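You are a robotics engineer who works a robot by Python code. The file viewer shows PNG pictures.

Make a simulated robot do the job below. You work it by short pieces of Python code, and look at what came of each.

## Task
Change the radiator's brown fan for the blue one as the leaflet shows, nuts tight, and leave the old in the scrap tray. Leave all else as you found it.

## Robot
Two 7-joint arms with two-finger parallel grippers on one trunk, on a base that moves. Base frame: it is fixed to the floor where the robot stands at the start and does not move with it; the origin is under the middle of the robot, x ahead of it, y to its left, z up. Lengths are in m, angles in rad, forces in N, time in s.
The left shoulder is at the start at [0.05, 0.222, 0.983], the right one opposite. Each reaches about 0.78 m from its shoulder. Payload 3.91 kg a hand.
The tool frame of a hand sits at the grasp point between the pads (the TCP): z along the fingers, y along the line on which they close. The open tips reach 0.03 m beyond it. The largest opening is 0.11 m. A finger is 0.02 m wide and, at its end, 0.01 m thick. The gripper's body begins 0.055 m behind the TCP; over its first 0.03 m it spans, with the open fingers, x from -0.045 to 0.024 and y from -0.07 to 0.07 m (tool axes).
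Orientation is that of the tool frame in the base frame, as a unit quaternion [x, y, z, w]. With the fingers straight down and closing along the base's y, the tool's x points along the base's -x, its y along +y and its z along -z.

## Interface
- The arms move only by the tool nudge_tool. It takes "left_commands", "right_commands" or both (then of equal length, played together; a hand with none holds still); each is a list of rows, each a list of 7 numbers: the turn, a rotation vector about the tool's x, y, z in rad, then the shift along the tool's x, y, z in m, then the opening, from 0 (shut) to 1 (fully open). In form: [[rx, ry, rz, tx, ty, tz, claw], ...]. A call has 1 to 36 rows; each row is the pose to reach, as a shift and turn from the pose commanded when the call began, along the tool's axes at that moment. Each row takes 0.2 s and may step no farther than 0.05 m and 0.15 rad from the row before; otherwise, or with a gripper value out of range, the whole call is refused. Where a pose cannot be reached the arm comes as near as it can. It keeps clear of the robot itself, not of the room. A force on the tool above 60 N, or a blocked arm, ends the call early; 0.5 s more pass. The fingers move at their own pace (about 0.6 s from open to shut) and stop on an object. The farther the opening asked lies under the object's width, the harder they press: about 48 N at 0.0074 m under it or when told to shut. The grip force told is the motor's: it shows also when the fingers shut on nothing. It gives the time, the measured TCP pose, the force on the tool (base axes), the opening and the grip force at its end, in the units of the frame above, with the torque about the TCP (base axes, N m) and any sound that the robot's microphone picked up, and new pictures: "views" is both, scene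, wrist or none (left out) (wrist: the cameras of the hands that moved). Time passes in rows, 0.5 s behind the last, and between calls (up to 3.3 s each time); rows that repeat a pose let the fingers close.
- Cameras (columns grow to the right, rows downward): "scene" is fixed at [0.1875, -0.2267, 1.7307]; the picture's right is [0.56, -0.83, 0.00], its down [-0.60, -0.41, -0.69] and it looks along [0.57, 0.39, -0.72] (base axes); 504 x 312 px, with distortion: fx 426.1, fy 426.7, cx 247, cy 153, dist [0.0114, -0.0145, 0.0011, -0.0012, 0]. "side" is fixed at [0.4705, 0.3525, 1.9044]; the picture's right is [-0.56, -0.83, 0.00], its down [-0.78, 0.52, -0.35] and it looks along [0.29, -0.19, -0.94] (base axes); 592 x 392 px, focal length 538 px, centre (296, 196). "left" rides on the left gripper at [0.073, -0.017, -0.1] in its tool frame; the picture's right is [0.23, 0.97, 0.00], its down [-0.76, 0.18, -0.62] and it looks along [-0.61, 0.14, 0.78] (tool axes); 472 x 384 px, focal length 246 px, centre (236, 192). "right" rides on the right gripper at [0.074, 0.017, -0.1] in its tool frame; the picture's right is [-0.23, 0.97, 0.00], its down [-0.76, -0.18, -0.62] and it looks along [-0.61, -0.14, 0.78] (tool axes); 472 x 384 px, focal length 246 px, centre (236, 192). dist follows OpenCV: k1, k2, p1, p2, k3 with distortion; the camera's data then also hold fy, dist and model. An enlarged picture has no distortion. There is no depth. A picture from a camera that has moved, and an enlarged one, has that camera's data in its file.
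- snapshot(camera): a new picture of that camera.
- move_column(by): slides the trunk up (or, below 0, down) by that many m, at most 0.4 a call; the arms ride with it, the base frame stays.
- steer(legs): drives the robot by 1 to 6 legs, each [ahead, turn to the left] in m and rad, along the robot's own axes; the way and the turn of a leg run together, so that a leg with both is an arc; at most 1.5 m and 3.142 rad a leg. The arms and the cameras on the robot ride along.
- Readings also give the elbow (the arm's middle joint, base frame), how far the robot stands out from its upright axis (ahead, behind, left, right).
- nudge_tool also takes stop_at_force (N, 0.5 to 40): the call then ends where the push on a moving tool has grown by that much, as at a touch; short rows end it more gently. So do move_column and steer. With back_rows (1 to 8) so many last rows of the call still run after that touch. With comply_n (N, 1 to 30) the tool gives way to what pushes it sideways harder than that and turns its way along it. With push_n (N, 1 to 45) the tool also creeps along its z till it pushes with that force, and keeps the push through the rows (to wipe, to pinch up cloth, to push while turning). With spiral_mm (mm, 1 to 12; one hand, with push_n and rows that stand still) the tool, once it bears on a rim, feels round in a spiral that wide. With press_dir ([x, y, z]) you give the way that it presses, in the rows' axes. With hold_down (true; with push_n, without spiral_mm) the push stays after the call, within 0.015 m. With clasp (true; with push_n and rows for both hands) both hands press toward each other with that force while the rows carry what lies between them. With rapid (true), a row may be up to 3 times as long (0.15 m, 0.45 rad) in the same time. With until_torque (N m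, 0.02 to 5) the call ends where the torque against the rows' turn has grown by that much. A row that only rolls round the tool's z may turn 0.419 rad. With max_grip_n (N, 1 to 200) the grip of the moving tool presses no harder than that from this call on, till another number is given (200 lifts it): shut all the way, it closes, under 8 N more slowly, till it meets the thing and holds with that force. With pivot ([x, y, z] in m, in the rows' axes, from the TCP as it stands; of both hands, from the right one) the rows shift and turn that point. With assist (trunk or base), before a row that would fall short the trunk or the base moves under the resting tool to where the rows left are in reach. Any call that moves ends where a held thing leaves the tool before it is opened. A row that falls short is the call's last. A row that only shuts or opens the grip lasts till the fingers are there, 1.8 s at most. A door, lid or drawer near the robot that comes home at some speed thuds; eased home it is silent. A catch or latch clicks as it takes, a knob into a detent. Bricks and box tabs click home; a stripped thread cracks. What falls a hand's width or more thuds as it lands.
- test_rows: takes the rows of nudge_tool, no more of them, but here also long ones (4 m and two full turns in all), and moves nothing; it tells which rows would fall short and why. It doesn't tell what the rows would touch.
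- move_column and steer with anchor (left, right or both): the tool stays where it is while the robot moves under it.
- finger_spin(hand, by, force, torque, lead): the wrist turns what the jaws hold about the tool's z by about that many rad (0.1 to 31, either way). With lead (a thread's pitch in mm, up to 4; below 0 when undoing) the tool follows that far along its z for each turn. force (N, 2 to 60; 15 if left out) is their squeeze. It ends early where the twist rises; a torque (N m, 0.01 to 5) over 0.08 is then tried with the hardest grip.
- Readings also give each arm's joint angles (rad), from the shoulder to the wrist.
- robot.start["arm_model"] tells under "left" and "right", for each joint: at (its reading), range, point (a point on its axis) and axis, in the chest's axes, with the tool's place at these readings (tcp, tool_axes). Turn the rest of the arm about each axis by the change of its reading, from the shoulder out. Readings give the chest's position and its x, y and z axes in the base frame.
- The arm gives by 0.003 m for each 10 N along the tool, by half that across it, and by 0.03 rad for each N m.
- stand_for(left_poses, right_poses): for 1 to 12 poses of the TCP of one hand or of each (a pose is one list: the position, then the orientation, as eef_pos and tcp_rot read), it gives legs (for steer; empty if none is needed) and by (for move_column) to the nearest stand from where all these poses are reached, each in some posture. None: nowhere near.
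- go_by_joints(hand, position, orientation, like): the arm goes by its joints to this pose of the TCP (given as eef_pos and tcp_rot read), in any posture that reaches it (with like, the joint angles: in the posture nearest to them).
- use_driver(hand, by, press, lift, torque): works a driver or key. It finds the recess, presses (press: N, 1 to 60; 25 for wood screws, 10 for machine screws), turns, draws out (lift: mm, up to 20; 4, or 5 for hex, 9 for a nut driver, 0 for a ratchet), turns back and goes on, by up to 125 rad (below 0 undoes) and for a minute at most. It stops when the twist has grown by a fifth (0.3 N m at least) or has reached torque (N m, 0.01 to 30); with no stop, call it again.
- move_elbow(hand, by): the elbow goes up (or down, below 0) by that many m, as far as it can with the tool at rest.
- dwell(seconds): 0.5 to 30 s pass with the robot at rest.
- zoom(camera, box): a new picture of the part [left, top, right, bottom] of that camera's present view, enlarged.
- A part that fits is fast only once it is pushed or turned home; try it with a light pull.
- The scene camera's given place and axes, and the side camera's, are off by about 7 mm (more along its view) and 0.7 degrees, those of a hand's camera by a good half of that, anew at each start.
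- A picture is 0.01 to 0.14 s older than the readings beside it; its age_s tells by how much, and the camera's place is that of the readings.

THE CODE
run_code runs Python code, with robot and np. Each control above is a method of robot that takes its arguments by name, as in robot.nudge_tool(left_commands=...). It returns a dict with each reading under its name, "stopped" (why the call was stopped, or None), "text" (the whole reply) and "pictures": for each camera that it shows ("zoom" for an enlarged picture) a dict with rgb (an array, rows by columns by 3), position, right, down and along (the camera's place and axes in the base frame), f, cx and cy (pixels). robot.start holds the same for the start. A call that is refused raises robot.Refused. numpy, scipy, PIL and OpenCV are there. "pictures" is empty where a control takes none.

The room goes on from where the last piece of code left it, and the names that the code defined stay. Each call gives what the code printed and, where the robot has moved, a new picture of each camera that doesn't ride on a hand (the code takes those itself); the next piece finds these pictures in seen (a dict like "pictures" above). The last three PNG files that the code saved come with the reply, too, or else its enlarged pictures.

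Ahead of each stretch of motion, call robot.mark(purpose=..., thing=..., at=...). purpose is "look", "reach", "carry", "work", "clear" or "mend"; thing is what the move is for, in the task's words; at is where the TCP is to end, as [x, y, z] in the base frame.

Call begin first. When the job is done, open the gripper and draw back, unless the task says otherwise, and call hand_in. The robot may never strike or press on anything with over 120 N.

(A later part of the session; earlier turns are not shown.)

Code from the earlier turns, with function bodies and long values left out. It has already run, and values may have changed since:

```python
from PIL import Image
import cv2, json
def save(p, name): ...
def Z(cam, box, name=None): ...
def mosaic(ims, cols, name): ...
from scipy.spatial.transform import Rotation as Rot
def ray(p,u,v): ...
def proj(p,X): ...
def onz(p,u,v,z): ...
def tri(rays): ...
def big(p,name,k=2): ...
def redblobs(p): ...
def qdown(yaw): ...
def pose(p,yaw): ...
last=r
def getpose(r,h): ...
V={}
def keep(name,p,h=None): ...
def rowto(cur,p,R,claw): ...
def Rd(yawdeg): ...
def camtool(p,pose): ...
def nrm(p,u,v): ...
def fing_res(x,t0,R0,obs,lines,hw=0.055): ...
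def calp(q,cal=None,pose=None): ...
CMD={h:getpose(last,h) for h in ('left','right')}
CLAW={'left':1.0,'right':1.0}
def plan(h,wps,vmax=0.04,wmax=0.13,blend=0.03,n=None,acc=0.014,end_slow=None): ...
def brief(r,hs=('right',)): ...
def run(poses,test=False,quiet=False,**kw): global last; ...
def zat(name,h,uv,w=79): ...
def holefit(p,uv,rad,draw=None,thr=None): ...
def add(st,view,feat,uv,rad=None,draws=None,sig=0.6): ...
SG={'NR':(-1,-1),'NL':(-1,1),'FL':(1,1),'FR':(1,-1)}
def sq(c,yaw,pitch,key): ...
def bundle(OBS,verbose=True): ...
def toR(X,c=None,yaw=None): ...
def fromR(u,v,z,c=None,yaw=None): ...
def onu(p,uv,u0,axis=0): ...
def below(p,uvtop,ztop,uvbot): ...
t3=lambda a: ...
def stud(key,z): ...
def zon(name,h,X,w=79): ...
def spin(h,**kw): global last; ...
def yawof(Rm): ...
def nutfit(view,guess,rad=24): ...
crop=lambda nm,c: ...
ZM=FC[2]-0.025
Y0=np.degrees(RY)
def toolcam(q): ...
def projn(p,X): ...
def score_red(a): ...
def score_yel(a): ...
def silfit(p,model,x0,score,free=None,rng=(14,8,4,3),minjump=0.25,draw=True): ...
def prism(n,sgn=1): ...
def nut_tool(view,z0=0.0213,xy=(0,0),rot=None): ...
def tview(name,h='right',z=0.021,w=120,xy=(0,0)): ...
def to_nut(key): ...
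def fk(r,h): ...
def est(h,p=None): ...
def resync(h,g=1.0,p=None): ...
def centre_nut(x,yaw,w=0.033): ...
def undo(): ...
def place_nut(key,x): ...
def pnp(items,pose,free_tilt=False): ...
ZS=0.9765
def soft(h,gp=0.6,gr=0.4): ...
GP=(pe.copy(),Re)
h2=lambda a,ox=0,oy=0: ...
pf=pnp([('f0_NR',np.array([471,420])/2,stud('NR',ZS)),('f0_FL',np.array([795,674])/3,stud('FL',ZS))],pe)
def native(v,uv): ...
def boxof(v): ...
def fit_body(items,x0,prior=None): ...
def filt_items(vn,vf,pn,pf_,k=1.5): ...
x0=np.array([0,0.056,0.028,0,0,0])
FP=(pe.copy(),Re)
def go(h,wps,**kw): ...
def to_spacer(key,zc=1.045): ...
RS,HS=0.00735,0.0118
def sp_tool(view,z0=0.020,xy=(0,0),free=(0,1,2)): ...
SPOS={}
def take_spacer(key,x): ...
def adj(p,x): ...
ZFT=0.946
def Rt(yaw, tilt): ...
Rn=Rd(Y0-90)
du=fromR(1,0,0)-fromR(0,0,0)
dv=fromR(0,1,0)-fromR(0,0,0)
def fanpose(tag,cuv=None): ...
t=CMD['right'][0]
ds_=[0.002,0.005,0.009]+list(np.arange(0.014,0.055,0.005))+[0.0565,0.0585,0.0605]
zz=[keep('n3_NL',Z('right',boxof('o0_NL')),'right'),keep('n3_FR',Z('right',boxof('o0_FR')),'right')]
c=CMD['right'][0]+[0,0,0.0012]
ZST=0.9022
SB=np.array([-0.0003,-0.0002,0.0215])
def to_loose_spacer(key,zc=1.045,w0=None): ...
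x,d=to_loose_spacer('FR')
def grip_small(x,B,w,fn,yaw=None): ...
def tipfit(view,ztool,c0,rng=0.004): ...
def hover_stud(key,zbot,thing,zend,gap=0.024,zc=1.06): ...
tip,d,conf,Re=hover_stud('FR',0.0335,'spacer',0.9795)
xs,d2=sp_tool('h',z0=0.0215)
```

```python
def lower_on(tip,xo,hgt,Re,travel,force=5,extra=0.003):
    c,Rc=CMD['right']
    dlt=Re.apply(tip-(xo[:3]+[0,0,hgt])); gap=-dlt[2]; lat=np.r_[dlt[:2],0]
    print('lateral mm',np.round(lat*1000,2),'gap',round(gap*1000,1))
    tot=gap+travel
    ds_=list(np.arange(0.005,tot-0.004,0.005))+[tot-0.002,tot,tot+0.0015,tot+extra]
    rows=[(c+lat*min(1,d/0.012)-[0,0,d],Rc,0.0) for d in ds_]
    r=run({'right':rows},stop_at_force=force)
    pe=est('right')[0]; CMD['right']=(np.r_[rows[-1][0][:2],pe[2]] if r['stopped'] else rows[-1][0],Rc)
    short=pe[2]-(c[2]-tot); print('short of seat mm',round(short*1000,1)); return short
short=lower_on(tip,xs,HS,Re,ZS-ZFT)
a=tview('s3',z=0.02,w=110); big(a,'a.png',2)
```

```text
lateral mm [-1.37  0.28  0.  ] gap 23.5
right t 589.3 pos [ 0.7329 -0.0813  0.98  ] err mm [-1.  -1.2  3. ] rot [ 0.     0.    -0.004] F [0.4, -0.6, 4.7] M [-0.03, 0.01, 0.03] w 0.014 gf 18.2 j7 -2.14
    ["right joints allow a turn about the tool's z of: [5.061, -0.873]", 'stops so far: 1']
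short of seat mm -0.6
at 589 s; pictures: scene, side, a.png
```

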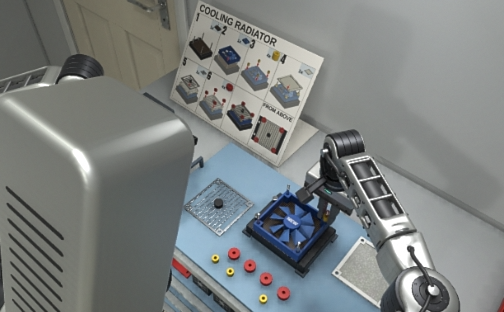

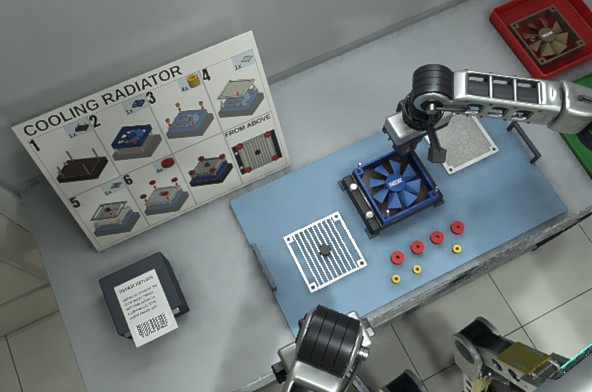

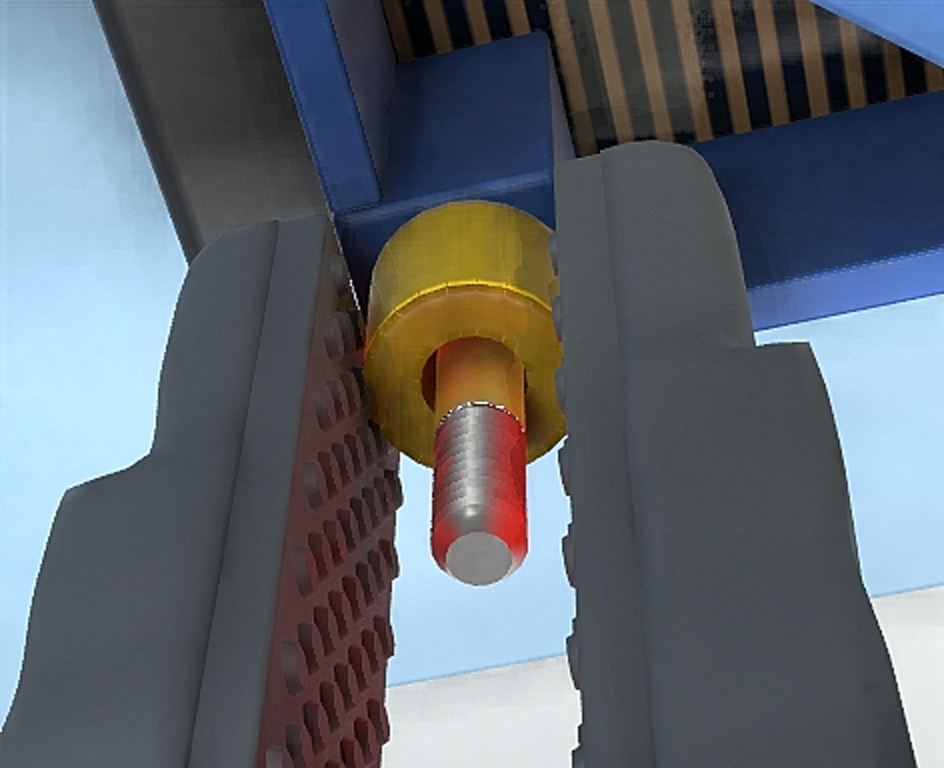

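```python
def release(thing,w,up=None):
    c,Rc=CMD['right']; pe=est('right')[0]
    dz=np.clip(pe[2]-c[2],0,0.003)*0.8 if up is None else up
    robot.mark(purpose='clear',thing=thing,at=list(c+[0,0,0.06]))
    run({'right':[(c+[0,0,dz],Rc,w/0.11)]}); soft('right',0.6,0.3)
def do_spacer(key):
    x,d0=to_loose_spacer(key); assert np.linalg.norm(x[:3]-SB)<0.005
    grip_small(x,SB,0.022,20); assert 0.012<last['right_gripper_width']<0.016
    tip,d,conf,Re=hover_stud(key,0.0335,'spacer',0.9795)
    xs,d2=sp_tool('h',z0=0.0215)
    mosaic([d0,d,d2],3,'b.png')
    assert conf>1.15 and np.linalg.norm(tip[:2]-xs[:2])<0.004
    short=lower_on(tip,xs,HS,Re,ZS-ZFT,extra=0.002)
    a=tview('s3',z=0.02,w=110); mosaic([d0,d,d2,a['rgb']],2,'b.png')
    return short
release('spacer',0.026)
short=do_spacer('FL')
```

```text
right t 590.1 pos [ 0.7336 -0.082   0.9786] err mm [-0.3 -1.9 -0.4] rot [ 0.     0.    -0.004] F [1.0, 0.3, 0.8] M [0.0, -0.01, 0.04] w 0.0261 gf 0.0 j7 -2.138
    ["right joints allow a turn about the tool's z of: [5.061, -0.873]", 'stops so far: 1']
right t 593.2 pos [0.5336 0.0331 0.9226] err mm [-0.9 -1.2 -1.1] rot [-0.002  0.004  0.001] F [-0.7, -0.3, -0.4] M [-0.02, 0.06, -0.01] w 0.0261 gf 0.0 j7 -1.368
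    ["right joints allow a turn about the tool's z of: [4.538, -1.571]", 'stops so far: 1']
s spacer in tool mm [-0.7  0.8 20.5] (69, 0.23)
right t 594.3 pos [0.5341 0.0336 0.9243] err mm [-0.4 -1.1  0.1] rot [-0.002  0.004  0.001] F [0.5, 0.2, 0.3] M [0.02, -0.01, 0.02] w 0.0139 gf 17.2 j7 -1.37
    ["right joints allow a turn about the tool's z of: [4.538, -1.571]", 'stops so far: 1']
right t 597.5 pos [0.7491 0.0227 1.0361] err mm [ 1.3 -0.5  2.1] rot [-0.002  0.002  0.001] F [-0.2, -0.4, 0.4] M [0.02, -0.02, 0.0] w 0.0139 gf 18.1 j7 -2.224
    ["right joints allow a turn about the tool's z of: [5.236, -0.698]", 'stops so far: 1']
tip in tool mm [-0.4  0.4 59.5] score 9.6 7.8
h spacer in tool mm [-0.5 -0.1 21.8] (46, 0.24)
lateral mm [-0.08  0.52  0.  ] gap 25.9
right t 601.0 pos [0.7478 0.0231 0.9799] err mm [0. 0. 0.] rot [0. 0. 0.] F [0.0, 0.6, -0.5] M [-0.01, 0.01, 0.01] w 0.0139 gf 18.2 j7 -2.203
    ["right joints allow a turn about the tool's z of: [5.236, -0.698]", 'stops so far: 1', "stopped in row 14 (right hand): the force on the tool changed by as much as was asked; the commanded pose now lies on the row's line, as far along as the tool got"]
short of seat mm 0.7
at 601 s; pictures: scene, side, b.png
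```

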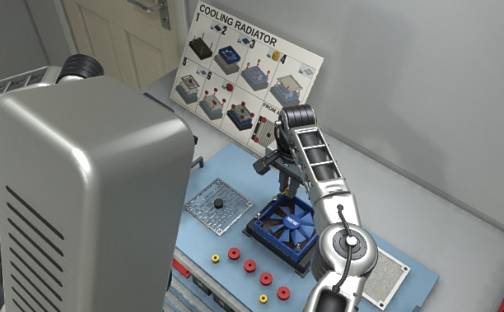

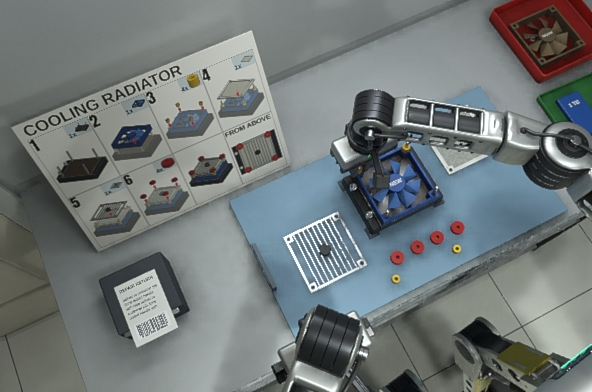

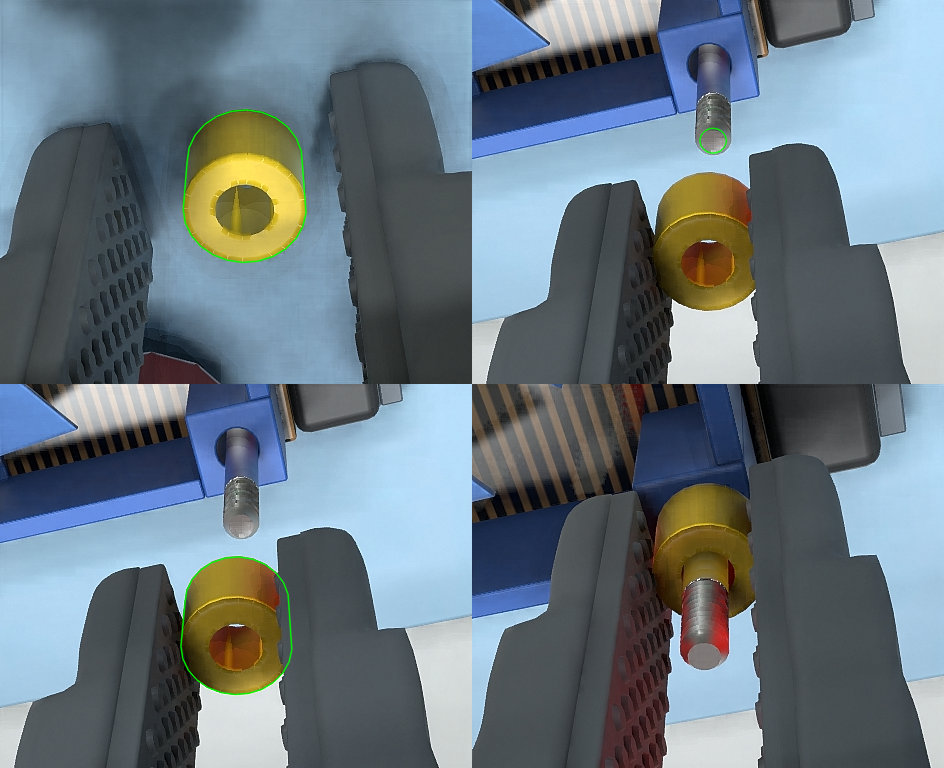

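```python
release('spacer',0.026)
short=do_spacer('NL'); import shutil; shutil.copy('b.png','a.png')
assert abs(short)<0.003
release('spacer',0.026)
short=do_spacer('NR')
```

```text
right t 601.5 pos [0.7478 0.0231 0.9798] err mm [-0.  -0.4  0.2] rot [-0.001  0.003  0.   ] F [-0.3, -0.4, -0.8] M [0.05, 0.02, 0.01] w 0.0258 gf 0.0 j7 -2.203
    ["right joints allow a turn about the tool's z of: [5.236, -0.698]", 'stops so far: 1', 'right_mean force: [-0.14, -0.11, 0.12]']
right t 604.7 pos [0.5408 0.0795 0.9227] err mm [-0.7  0.7 -1. ] rot [-0.002  0.004  0.001] F [0.2, -0.6, 0.8] M [-0.01, -0.02, -0.01] w 0.0258 gf 0.1 j7 -1.388
    ["right joints allow a turn about the tool's z of: [4.538, -1.571]", 'stops so far: 1']
s spacer in tool mm [-1.3 -2.1 19.6] (67, 0.25)
right t 605.8 pos [0.5428 0.0771 0.9238] err mm [ 1.  -0.6 -1. ] rot [ 0.004 -0.002  0.001] F [-0.2, -0.4, -0.9] M [0.04, 0.01, 0.0] w 0.0141 gf 17.3 j7 -1.386
    ["right joints allow a turn about the tool's z of: [4.538, -1.571]", 'stops so far: 1']
right t 608.3 pos [0.6436 0.0358 1.0337] err mm [ 0.1 -0.2 -0.3] rot [ 0.004 -0.002  0.001] F [-1.0, 0.2, -0.8] M [0.03, -0.01, 0.03] w 0.0141 gf 17.3 j7 -1.751
    ["right joints allow a turn about the tool's z of: [4.712, -1.222]", 'stops so far: 1']
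tip in tool mm [ 0.2  0.6 58. ] score 12.36 9.69
h spacer in tool mm [ 0.  -0.1 21.4] (39, 0.21)
lateral mm [-0.07  0.8   0.  ] gap 24.8
right t 611.3 pos [0.6449 0.0348 0.9785] err mm [ 1.4 -1.8  1.5] rot [ 0.003 -0.002  0.   ] F [-0.4, 0.8, 3.2] M [0.0, 0.03, 0.04] w 0.0141 gf 17.7 j7 -1.74
    ["right joints allow a turn about the tool's z of: [4.712, -1.222]", 'stops so far: 1']
short of seat mm -0.1
right t 612.0 pos [0.6441 0.0364 0.9787] err mm [ 0.6 -0.2  0.2] rot [ 0.003 -0.002  0.   ] F [0.5, -0.3, 0.0] M [0.01, -0.02, -0.03] w 0.0261 gf 0.0 j7 -1.742
    ["right joints allow a turn about the tool's z of: [4.712, -1.222]", 'stops so far: 1']
right t 614.8 pos [ 0.5246 -0.055   0.9232] err mm [ 1.4  0.2 -0.5] rot [ 0.002 -0.    -0.003] F [1.0, 0.1, 0.4] M [-0.02, -0.05, 0.0] w 0.0261 gf 0.1 j7 -1.414
    ["right joints allow a turn about the tool's z of: [4.538, -1.571]", 'stops so far: 1']
s spacer in tool mm [-0.2  0.5 20.1] (70, 0.27)
right t 615.9 pos [ 0.5233 -0.0556  0.9259] err mm [-0.1 -1.   1.2] rot [ 0.002 -0.    -0.001] F [-0.5, -0.1, -0.7] M [-0.01, -0.01, -0.02] w 0.0141 gf 17.4 j7 -1.412
    ["right joints allow a turn about the tool's z of: [4.538, -1.571]", 'stops so far: 1']
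right t 618.5 pos [ 0.6287 -0.0681  1.0355] err mm [-2.   0.1  1.5] rot [ 0.002 -0.    -0.003] F [0.8, 0.3, 0.9] M [0.02, 0.03, -0.04] w 0.0141 gf 17.3 j7 -1.773
    ["right joints allow a turn about the tool's z of: [5.236, -1.222]", 'stops so far: 1']
tip in tool mm [-1.1  0.1 58.7] score 12.98 9.01
h spacer in tool mm [-1.2 -0.2 21.7] (42, 0.23)
lateral mm [-0.06  0.33  0.  ] gap 25.2
right t 621.5 pos [ 0.6306 -0.0685  0.9795] err mm [ 0.8 -0.7  2.4] rot [ 0.002 -0.002 -0.003] F [1.0, -0.9, 4.6] M [-0.07, 0.02, 0.01] w 0.0141 gf 17.7 j7 -1.77
    ["right joints allow a turn about the tool's z of: [4.712, -1.222]", 'stops so far: 1']
short of seat mm 0.3
at 622 s; pictures: scene, side, a.png, b.png
```

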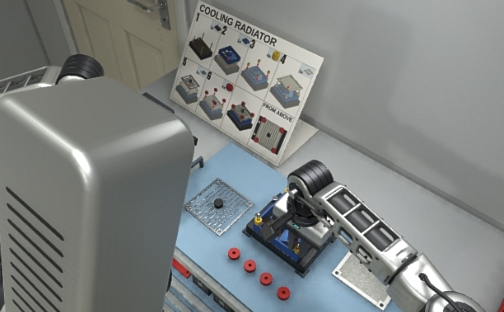

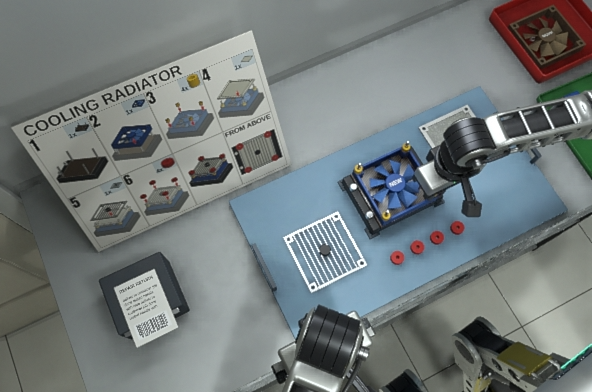

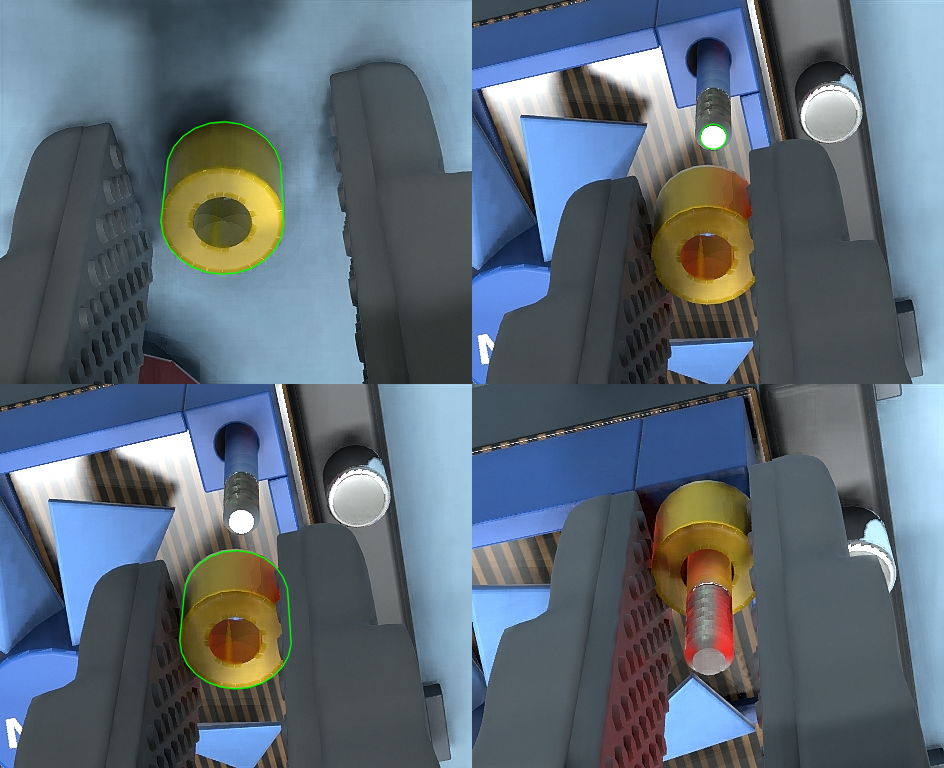

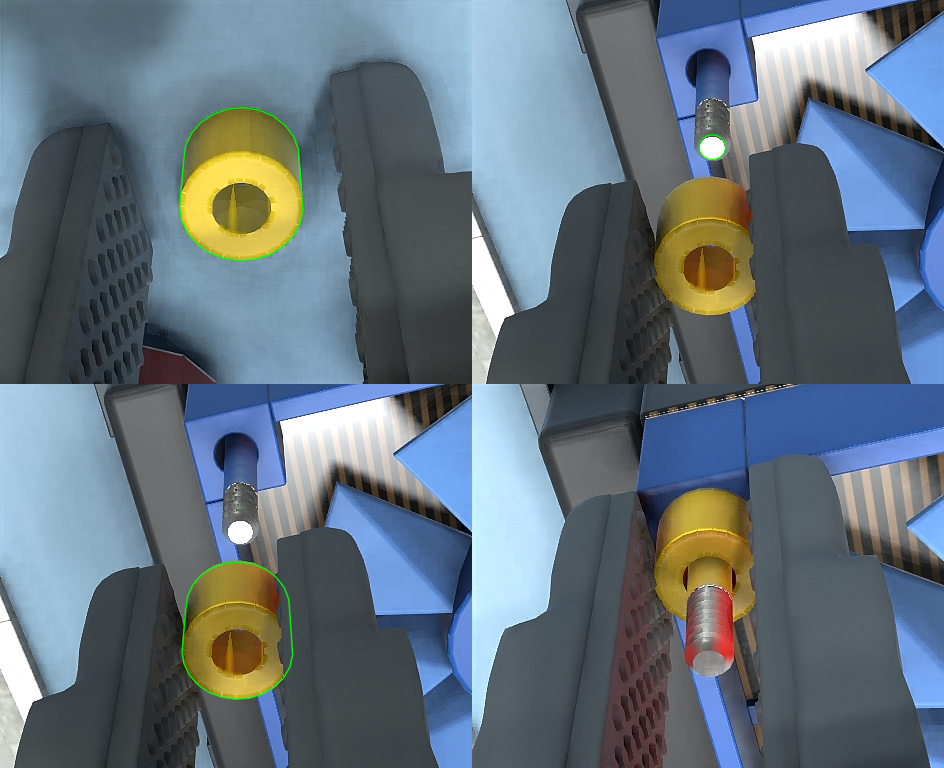

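```python
xb7=fit_body(filt_items('f7_NR','f7_FL',[(167,156),(478,66),(548,419),(266,492)],[(1179-708,155),(906-708,358),(1068-708,172)]),x0)
release('spacer',0.026)
c=CMD['right'][0]; t=FP[0]+[0,0,0.006]+Rd(Y0).apply([0,xb7[1]-0.0560,0])
robot.mark(purpose='reach',thing='filter',at=list(FP[0]))
go('right',[([c[0],c[1],1.045],None,0.026),([t[0],t[1],1.02],Rd(Y0),0.017),(t,Rd(Y0),0.016)],end_slow=0.007)
zz=[keep('f8_NR',Z('right',boxof('f3_NR')),'right'),keep('f8_FL',Z('right',boxof('f3_FL')),'right')]
mosaic([cv2.resize(z['rgb'],None,fx=1.5,fy=1.5,interpolation=cv2.INTER_CUBIC) for z in zz],2,'b.png')
S4=Z('scene',[245,178,340,262]); big(S4,'a.png',2)
```

```text
body mm [ 1.  56.8 28.4] deg [ 0.63  0.79 -0.04] res [ 0.1 -1.  -0.3  1.2  1.4 -0.3 -1.2  0.   2.  -0.8  2.6 -1.6 -4.4  2.3]
right t 622.2 pos [ 0.629  -0.0675  0.9778] err mm [-0.8  0.3 -1.1] rot [ 0.002 -0.002 -0.003] F [1.0, 0.4, 0.9] M [0.0, 0.0, -0.01] w 0.0264 gf 0.1 j7 -1.77
    ["right joints allow a turn about the tool's z of: [4.712, -1.222]", 'stops so far: 1']
right t 625.5 pos [ 0.6984 -0.2674  0.9328] err mm [-0.4 -1.2  0.6] rot [ 0.004 -0.     0.001] F [-1.2, 0.5, -0.4] M [-0.02, -0.01, 0.0] w 0.0172 gf 0.0 j7 -2.365
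    ["right joints allow a turn about the tool's z of: [5.411, -0.524]", 'stops so far: 1']
at 625 s; pictures: scene, side, b.png, a.png
```

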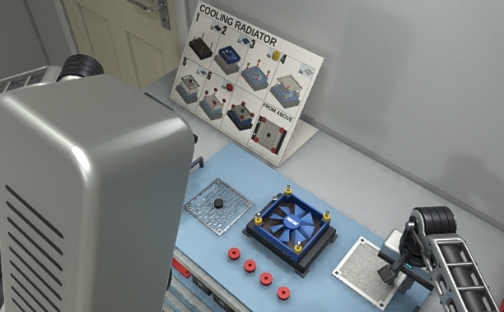

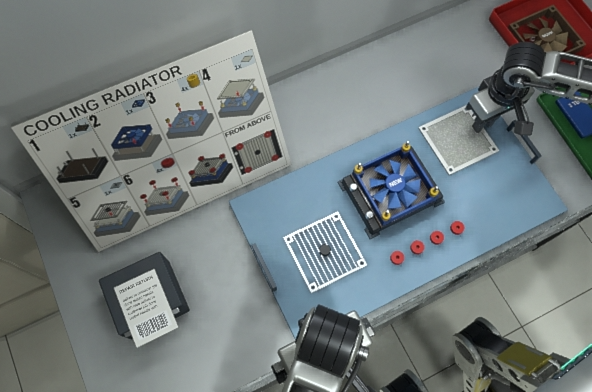

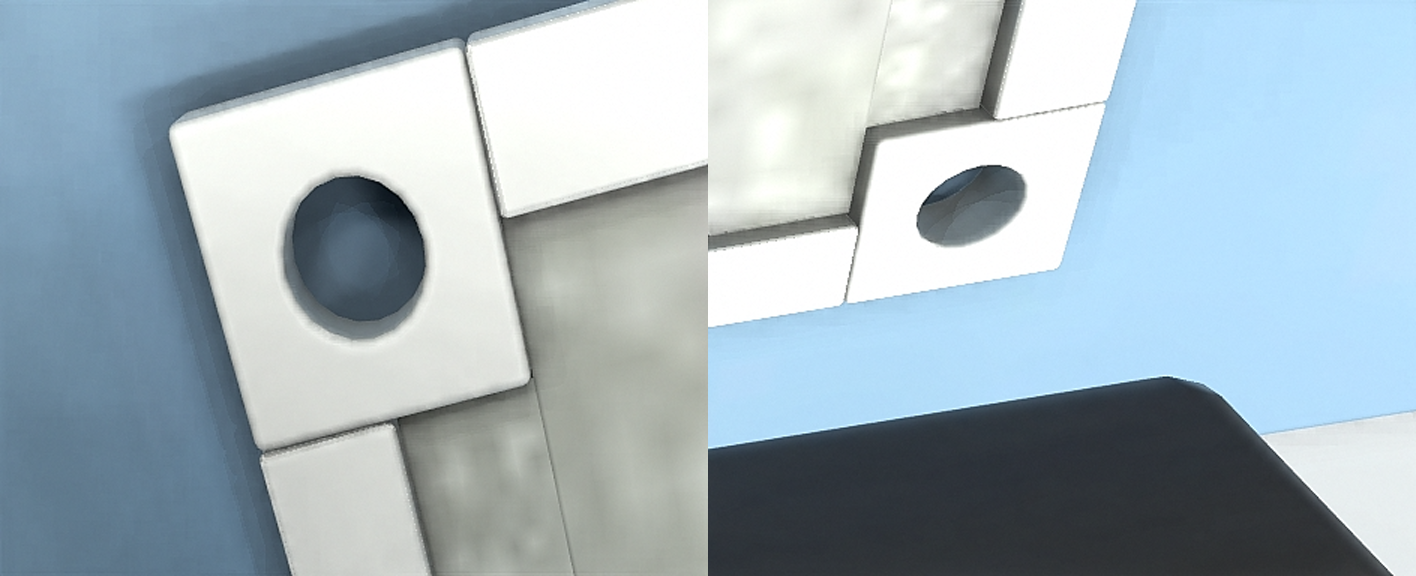

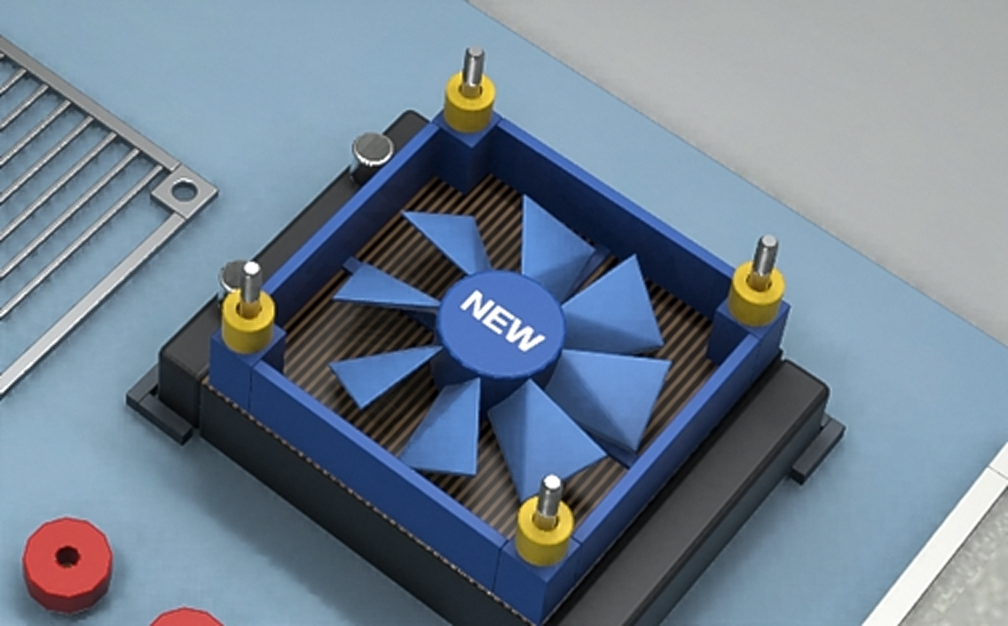

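```python
xb8=fit_body(filt_items('f8_NR','f8_FL',[(168,126),(464,40),(531,381),(261,450)],[(1107-708,100),(845-708,304),(997-708,118)]),x0)
c,Rc=CMD['right']; t=c+Rc.apply([xb8[0]-0.0005,xb8[1]-0.0562,0]); dz=xb8[2]-0.0287
print(dz)
r=run({'right':[(t-[0,0,dz+d],Rc,0.016/0.11) for d in (-0.003,-0.001,0.0005,0.0015,0.0025,0.0035)]},stop_at_force=2.5)
assert r['stopped']
pe=est('right')[0]; CMD['right']=(np.r_[t[:2],pe[2]],Rc); t=CMD['right'][0]-[0,0,0.0003]
run({'right':[(t,Rc,0.0)]},max_grip_n=35)
assert last['right_gripper_width']>0.006
th=fromR(0.0005,-0.0562,ZS+0.006+0.0287+0.012)
robot.mark(purpose='carry',thing='filter',at=list(fromR(0,-0.056,0.9925)))
go('right',[([t[0],t[1],1.05],None,0.0),(th+[0,0,0.022],Rd(Y0),0.0),(th,Rd(Y0),0.0)],end_slow=0.006,acc=0.008,blend=0.02,vmax=0.028)
F9=keep('f9',robot.snapshot(camera='right')['pictures']['right'],'right'); big(F9,'a.png',2)
zz=[keep('f9_NR',Z('right',boxof('f3_NR')),'right'),keep('f9_FL',Z('right',boxof('f3_FL')),'right')]
mosaic([cv2.resize(z['rgb'],None,fx=1.5,fy=1.5,interpolation=cv2.INTER_CUBIC) for z in zz],2,'b.png')
S5=Z('scene',[240,165,345,270]); big(S5,'c.png',2)
```

```text
body mm [ 1.5 55.8 35.5] deg [0.93 0.31 0.19] res [-0.1 -1.2 -0.2  1.6  1.3 -0.6 -1.1  0.1  0.5  0.1  3.2 -2.4 -3.3  2.3]
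0.00678884189296344
right t 627.0 pos [ 0.6984 -0.2665  0.9249] err mm [0. 0. 0.] rot [0. 0. 0.] F [-0.1, 0.1, 0.9] M [0.03, 0.01, 0.05] w 0.0172 gf 0.2 j7 -2.361
    ["right joints allow a turn about the tool's z of: [5.411, -0.524]", 'stops so far: 1', "stopped in row 5 (right hand): the force on the tool changed by as much as was asked; the commanded pose now lies on the row's line, as far along as the tool got"]
right t 627.8 pos [ 0.6981 -0.2665  0.9266] err mm [ 0.3 -0.   1.2] rot [ 0.006 -0.     0.001] F [1.2, 0.0, 1.9] M [-0.02, 0.06, 0.03] w 0.0067 gf 39.3 j7 -2.365
    ["right joints allow a turn about the tool's z of: [5.411, -0.524]", 'stops so far: 1']
right t 631.3 pos [ 0.6841 -0.078   1.0234] err mm [1.3 0.3 0.2] rot [ 0.004 -0.     0.001] F [0.0, -0.2, -0.9] M [-0.02, -0.01, 0.01] w 0.0066 gf 39.4 j7 -1.965
    ["right joints allow a turn about the tool's z of: [4.887, -1.047]", 'stops so far: 1']
at 631 s; pictures: scene, side, a.png, b.png, c.png
```

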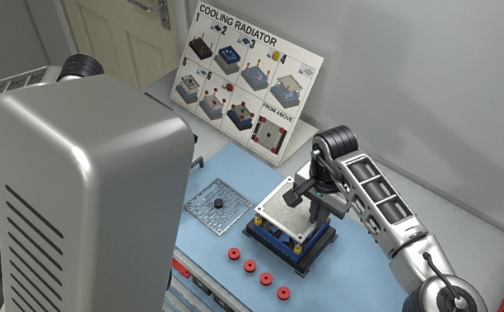

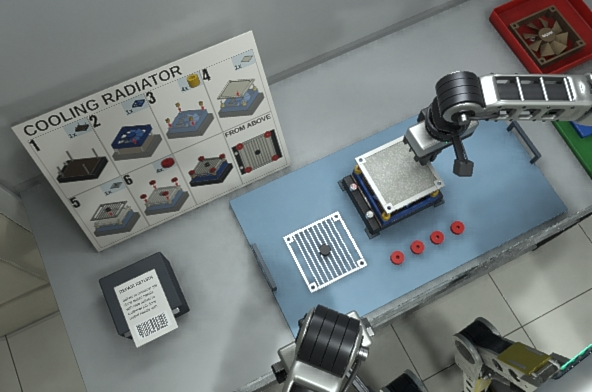

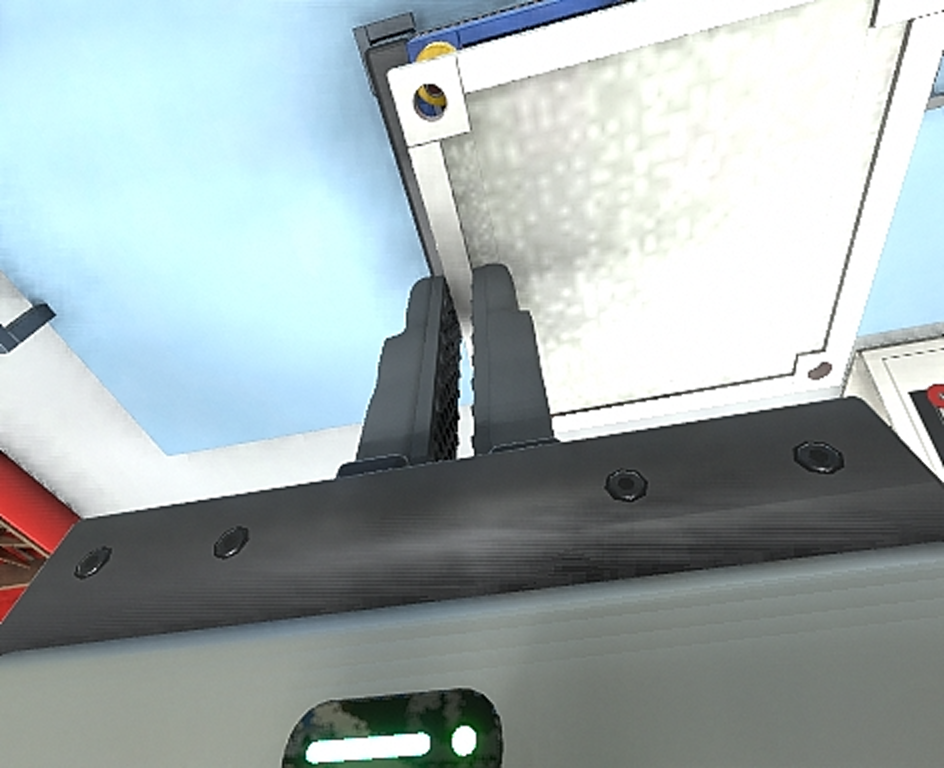

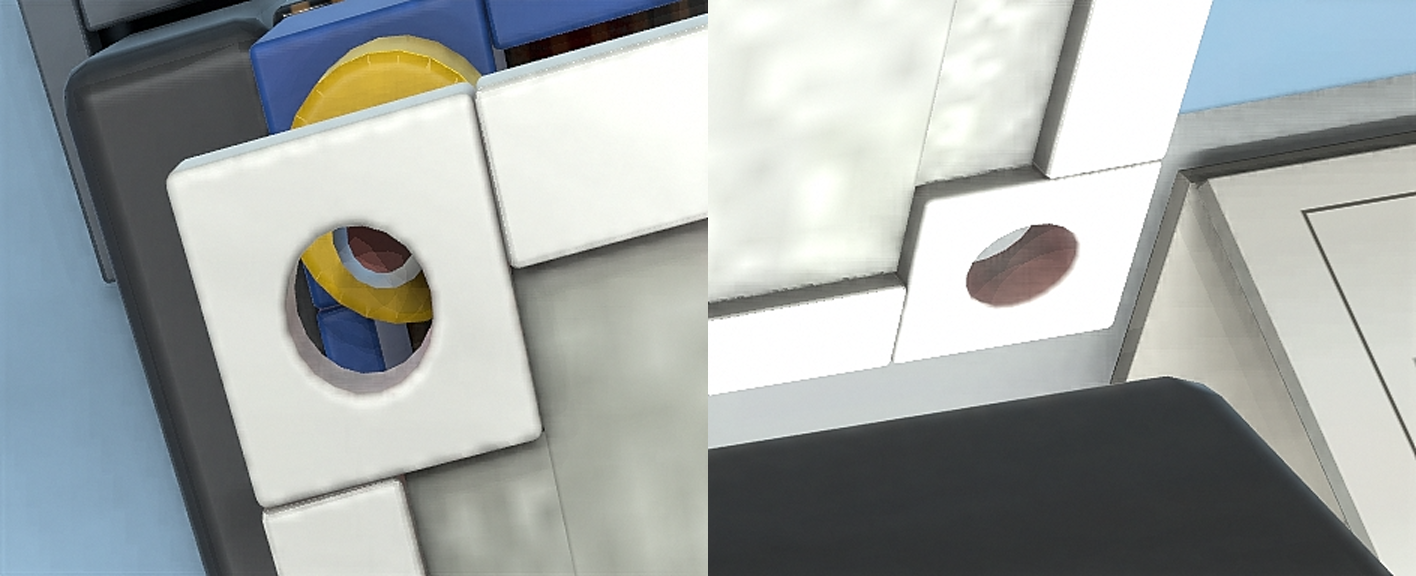

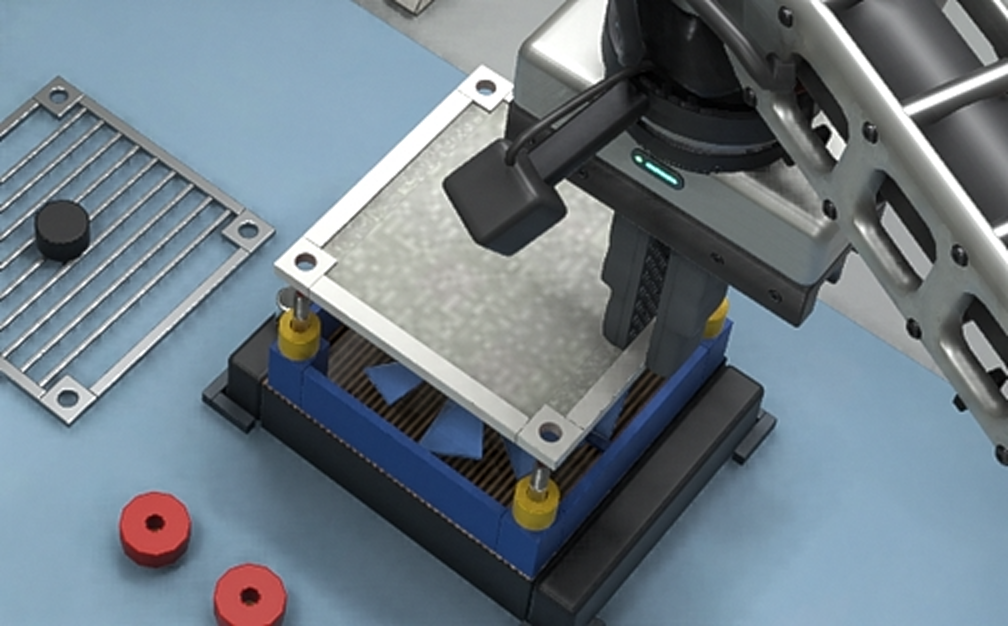

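```python
xb9=fit_body(filt_items('f9_NR','f9_FL',[(165,175),(475,89),(543,436),(263,509)],[(1163-708,160),(892-708,363),(1052-708,179)]),x0)
pe=est('right'); Xs=pe[1].inv().apply(stud('NR',ZS)-pe[0])
tip,d,conf=tipfit('f9_NR',Xs[2],Xs[:2]); Image.fromarray(cv2.resize(d,None,fx=2,fy=2,interpolation=cv2.INTER_CUBIC)).save('a.png')
mc=onz(calp(V['f0'],pose=pf),157/2,467/2,ZM)
pq=pnp([('f9_NR',proj(toolcam(V['f9_NR']),tip),stud('NR',ZS))],pe); print(toR(pq[0]),(pq[1]*Rd(Y0).inv()).as_rotvec()); print('mat corner px',proj(calp(F9,pose=pq),mc)*2)
def holes(xb_,pose,th):
    Rb=Rot.from_rotvec(xb_[3:])*Rot.from_quat([0,1,0,0]); out=[]
    for kk in SG:
        X=pose[0]+pose[1].apply(xb_[:3]+Rb.apply([SG[kk][0]*0.0525,SG[kk][1]*0.0525,-th])); e=toR(X)-np.r_[np.array(SG[kk])*0.0525,ZS]; out.append(e); print(kk,np.round(e*1000,2))
    return np.array(out)
e=holes(xb9,pq,0.006)
# direct: hole centres
zf=0.0283
for v,uv,kk in (('f9_NR',(359,311),'NR'),('f9_FL',(1023-708,266),'FL')):
    X=onz(toolcam(V[v]),uv[0]/1.5,uv[1]/1.5,zf); print(kk,X,np.round((toR(pq[0]+pq[1].apply(X+[0,0,0.006]))-np.r_[np.array(SG[kk])*0.0525,ZS])*1000,2))
```

```text
body mm [ 0.2 56.3 28.9] deg [0.84 0.8  0.02] res [ 0.1 -0.1 -0.9  0.2  1.8 -0.  -1.  -0.2  1.5  0.1  2.8 -1.7 -4.1  1.8]
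tip in tool mm [51.8  3.3 46.6] score 10.83 10.09
pnp shift mm [-1.82  0.5  -0.26] rot [ 0.  0. -0.] res [-0. -0.]
[-0.0006 -0.0559  1.0229] [0.0031 0.0001 0.0013]
mat corner px [168.4423 457.5175]
NR [-0.94  0.42 13.01]
NL [-1.06  0.41 11.79]
FL [-1.07  0.51 10.28]
FR [-0.95  0.52 11.49]
NR [0.0523 0.0038 0.0283] [-0.46  0.5  12.09]
FL [-0.0503  0.1069  0.0283] [-3.02 -1.28 12.36]
at 631 s; pictures: a.png
```

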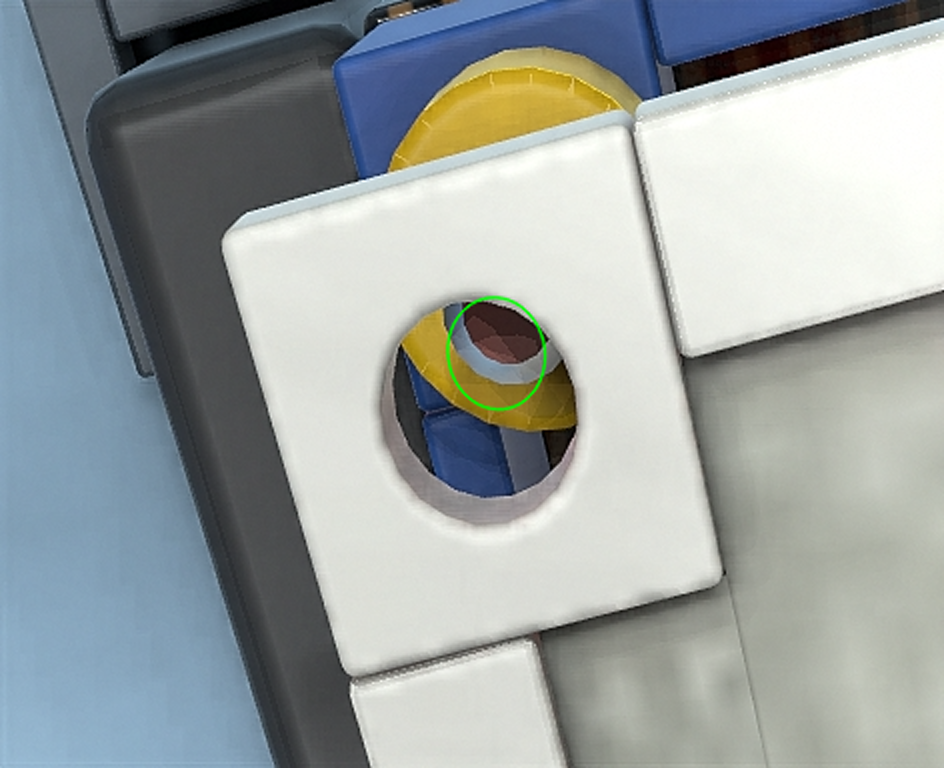

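```python
pq=pnp([('f9_NR',np.array([510,311])/2,stud('NR',ZS))],pe); print(toR(pq[0]),(pq[1]*Rd(Y0).inv()).as_rotvec()); print('mat corner px',proj(calp(F9,pose=pq),mc)*2)
e=holes(xb9,pq,0.006)
X=onz(toolcam(V['f9_NR']),359/1.5,311/1.5,0.0283); eNR=toR(pq[0]+pq[1].apply(X+[0,0,0.006]))-np.r_[-0.0525,-0.0525,ZS]; print(eNR*1000)
p=calp(V['f9_NR'],pose=pq); d=p['rgb'].copy(); th_=np.linspace(0,2*np.pi,48)
for r_,z_ in ((0.0021,ZS),(0.003,ZS-0.0009),(RS,0.9578)):
    q=projn(p,stud('NR',z_)+np.stack([r_*np.cos(th_),r_*np.sin(th_),0*th_],-1)); cv2.polylines(d,[np.round((q-0.5)*16).astype(np.int32)],True,(0,255,0),1,cv2.LINE_AA,4)
Image.fromarray(cv2.resize(d,None,fx=2,fy=2,interpolation=cv2.INTER_CUBIC)).save('b.png')
```

```text
pnp shift mm [-0.57 -0.63  0.  ] rot [-0.  0.  0.] res [-0. -0.]
[ 0.0007 -0.0568  1.0231] [0.003  0.     0.0014]
mat corner px [168.6775 455.6422]
NR [ 0.45 -0.55 13.27]
NL [ 0.33 -0.56 12.05]
FL [ 0.31 -0.46 10.54]
FR [ 0.44 -0.45 11.76]
[ 0.9189 -0.4733 12.3482]
at 631 s; pictures: b.png
```

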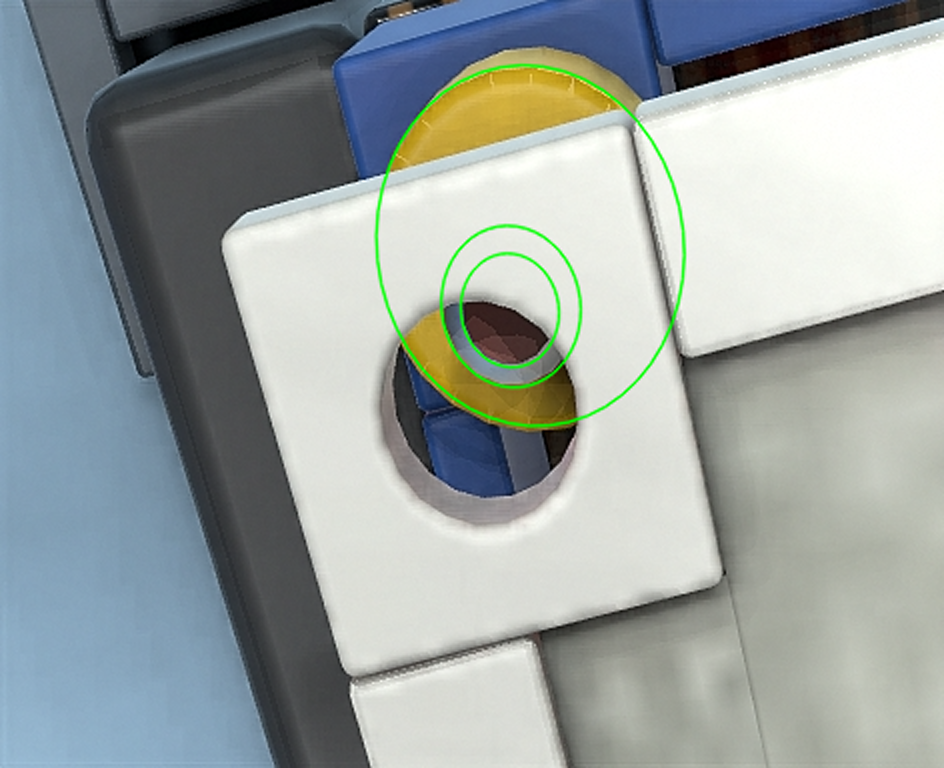

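```python
c,Rc=CMD['right']; lat=-0.0007*du+0.0005*dv
r=run({'right':[(c+lat*min(1,d/0.006)-[0,0,d],Rc,0.0) for d in (0.004,0.008,0.011,0.014,0.017,0.020)]},stop_at_force=3)
zz=[keep('f10_NR',Z('right',boxof('f3_NR')),'right'),keep('f10_FL',Z('right',boxof('f3_FL')),'right')]
mosaic([cv2.resize(z['rgb'],None,fx=1.5,fy=1.5,interpolation=cv2.INTER_CUBIC) for z in zz],2,'b.png')
S5=Z('scene',[240,165,345,270]); big(S5,'c.png',2)
```

```text
right t 633.0 pos [ 0.6823 -0.078   1.0047] err mm [ 0.1 -0.3  1.5] rot [ 0.004 -0.002 -0.001] F [0.2, -0.5, -0.7] M [-0.06, 0.01, -0.05] w 0.0066 gf 39.1 j7 -1.957
    ["right joints allow a turn about the tool's z of: [4.887, -1.047]", 'stops so far: 1']
at 633 s; pictures: scene, side, b.png, c.png
```

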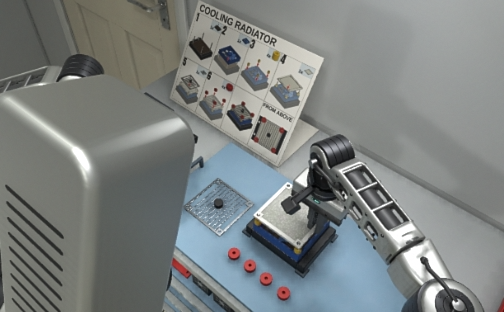

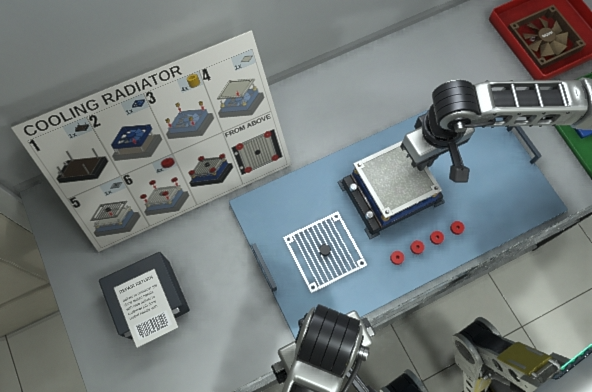

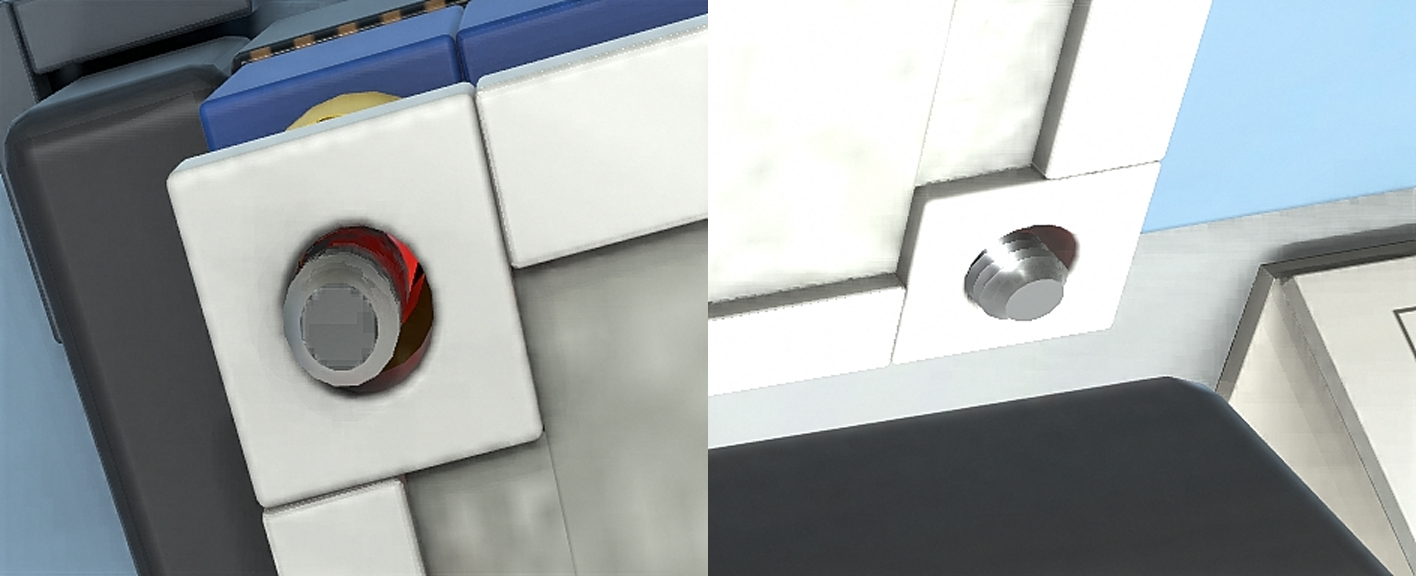

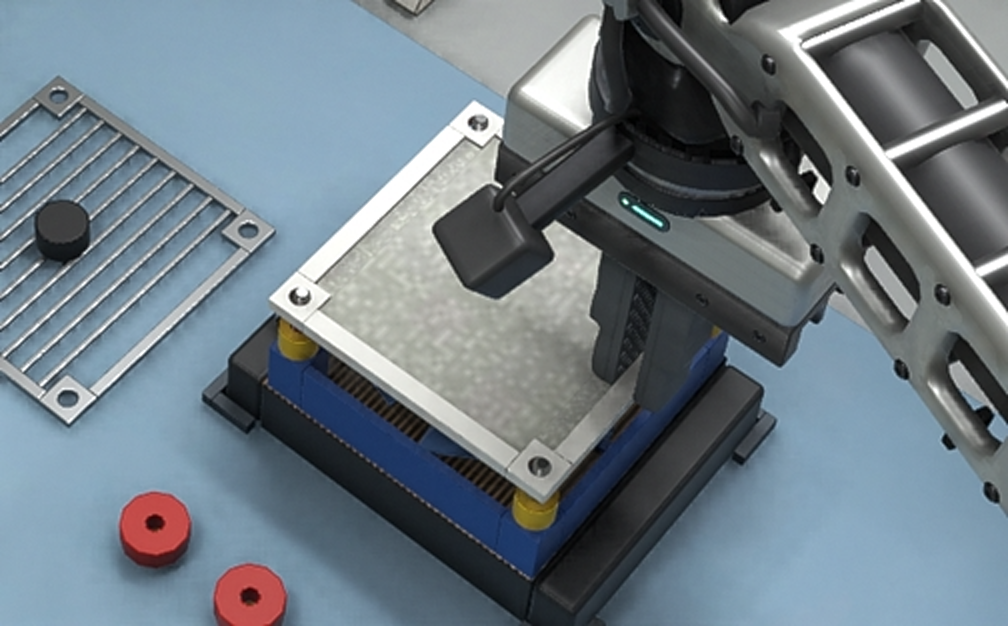

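```python
c,Rc=CMD['right']
r=run({'right':[(c-0.0006*dv-[0,0,d],Rc,0.0) for d in (0.004,0.008,0.0105,0.012,0.0135)]},stop_at_force=4)
pe=est('right')[0]; print(pe)
if r['stopped']: CMD['right']=(np.r_[(c-0.0006*dv)[:2],pe[2]],Rc)
assert abs(pe[2]-0.9925)<0.002
release('filter',0.016,up=0.001)
zz=[keep('f11_NR',Z('right',boxof('f3_NR')),'right'),keep('f11_FL',Z('right',boxof('f3_FL')),'right')]
mosaic([z['rgb'] for z in zz],2,'b.png')
c=CMD['right'][0]; t=GP[0]+[0,0,0.0005]
robot.mark(purpose='reach',thing='grille',at=list(t))
go('right',[([c[0],c[1],1.045],None,0.02),([t[0],t[1],1.035],Rd(Y0),0.036),(t,Rd(Y0),0.036)],end_slow=0.007)
zz=[keep('g5_NR',Z('right',boxof('g4_NR')),'right'),keep('g5_NL',Z('right',boxof('g4_NL')),'right'),tview('g5_k')]
mosaic([z['rgb'] for z in zz]+[V[k]['rgb'] for k in ('g4_NR','g4_NL','g4_k')],3,'a.png')
```

```text
right t 634.2 pos [ 0.6822 -0.0766  0.9984] err mm [0. 0. 0.] rot [0. 0. 0.] F [-0.1, 0.1, -0.2] M [-0.02, 0.01, 0.01] w 0.0066 gf 38.8 j7 -1.958
    ["right joints allow a turn about the tool's z of: [4.887, -1.047]", 'stops so far: 1', "stopped in row 4 (right hand): the force on the tool changed by as much as was asked; the commanded pose now lies on the row's line, as far along as the tool got"]
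[ 0.682  -0.077   0.9979]
Traceback (most recent call last):
  File "code74", line 6, in <module>
    assert abs(pe[2]-0.9925)<0.002
           ^^^^^^^^^^^^^^^^^^^^^^^
AssertionError
at 634 s; pictures: scene, side
```

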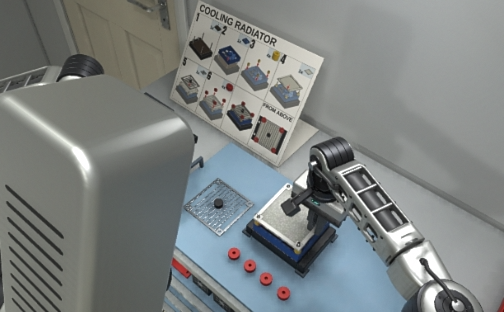

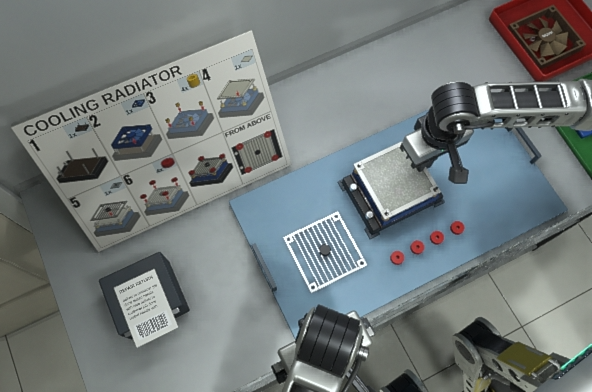

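```python
zz=[keep('f11_NR',Z('right',boxof('f3_NR')),'right'),keep('f11_FL',Z('right',boxof('f3_FL')),'right')]
mosaic([cv2.resize(z['rgb'],None,fx=1.5,fy=1.5,interpolation=cv2.INTER_CUBIC) for z in zz],2,'b.png')
S5=Z('scene',[245,180,335,260]); big(S5,'c.png',2)
D5=Z('side',[335,130,455,235]); big(D5,'a.png',2)
```

```text
at 634 s; pictures: b.png, c.png, a.png
```

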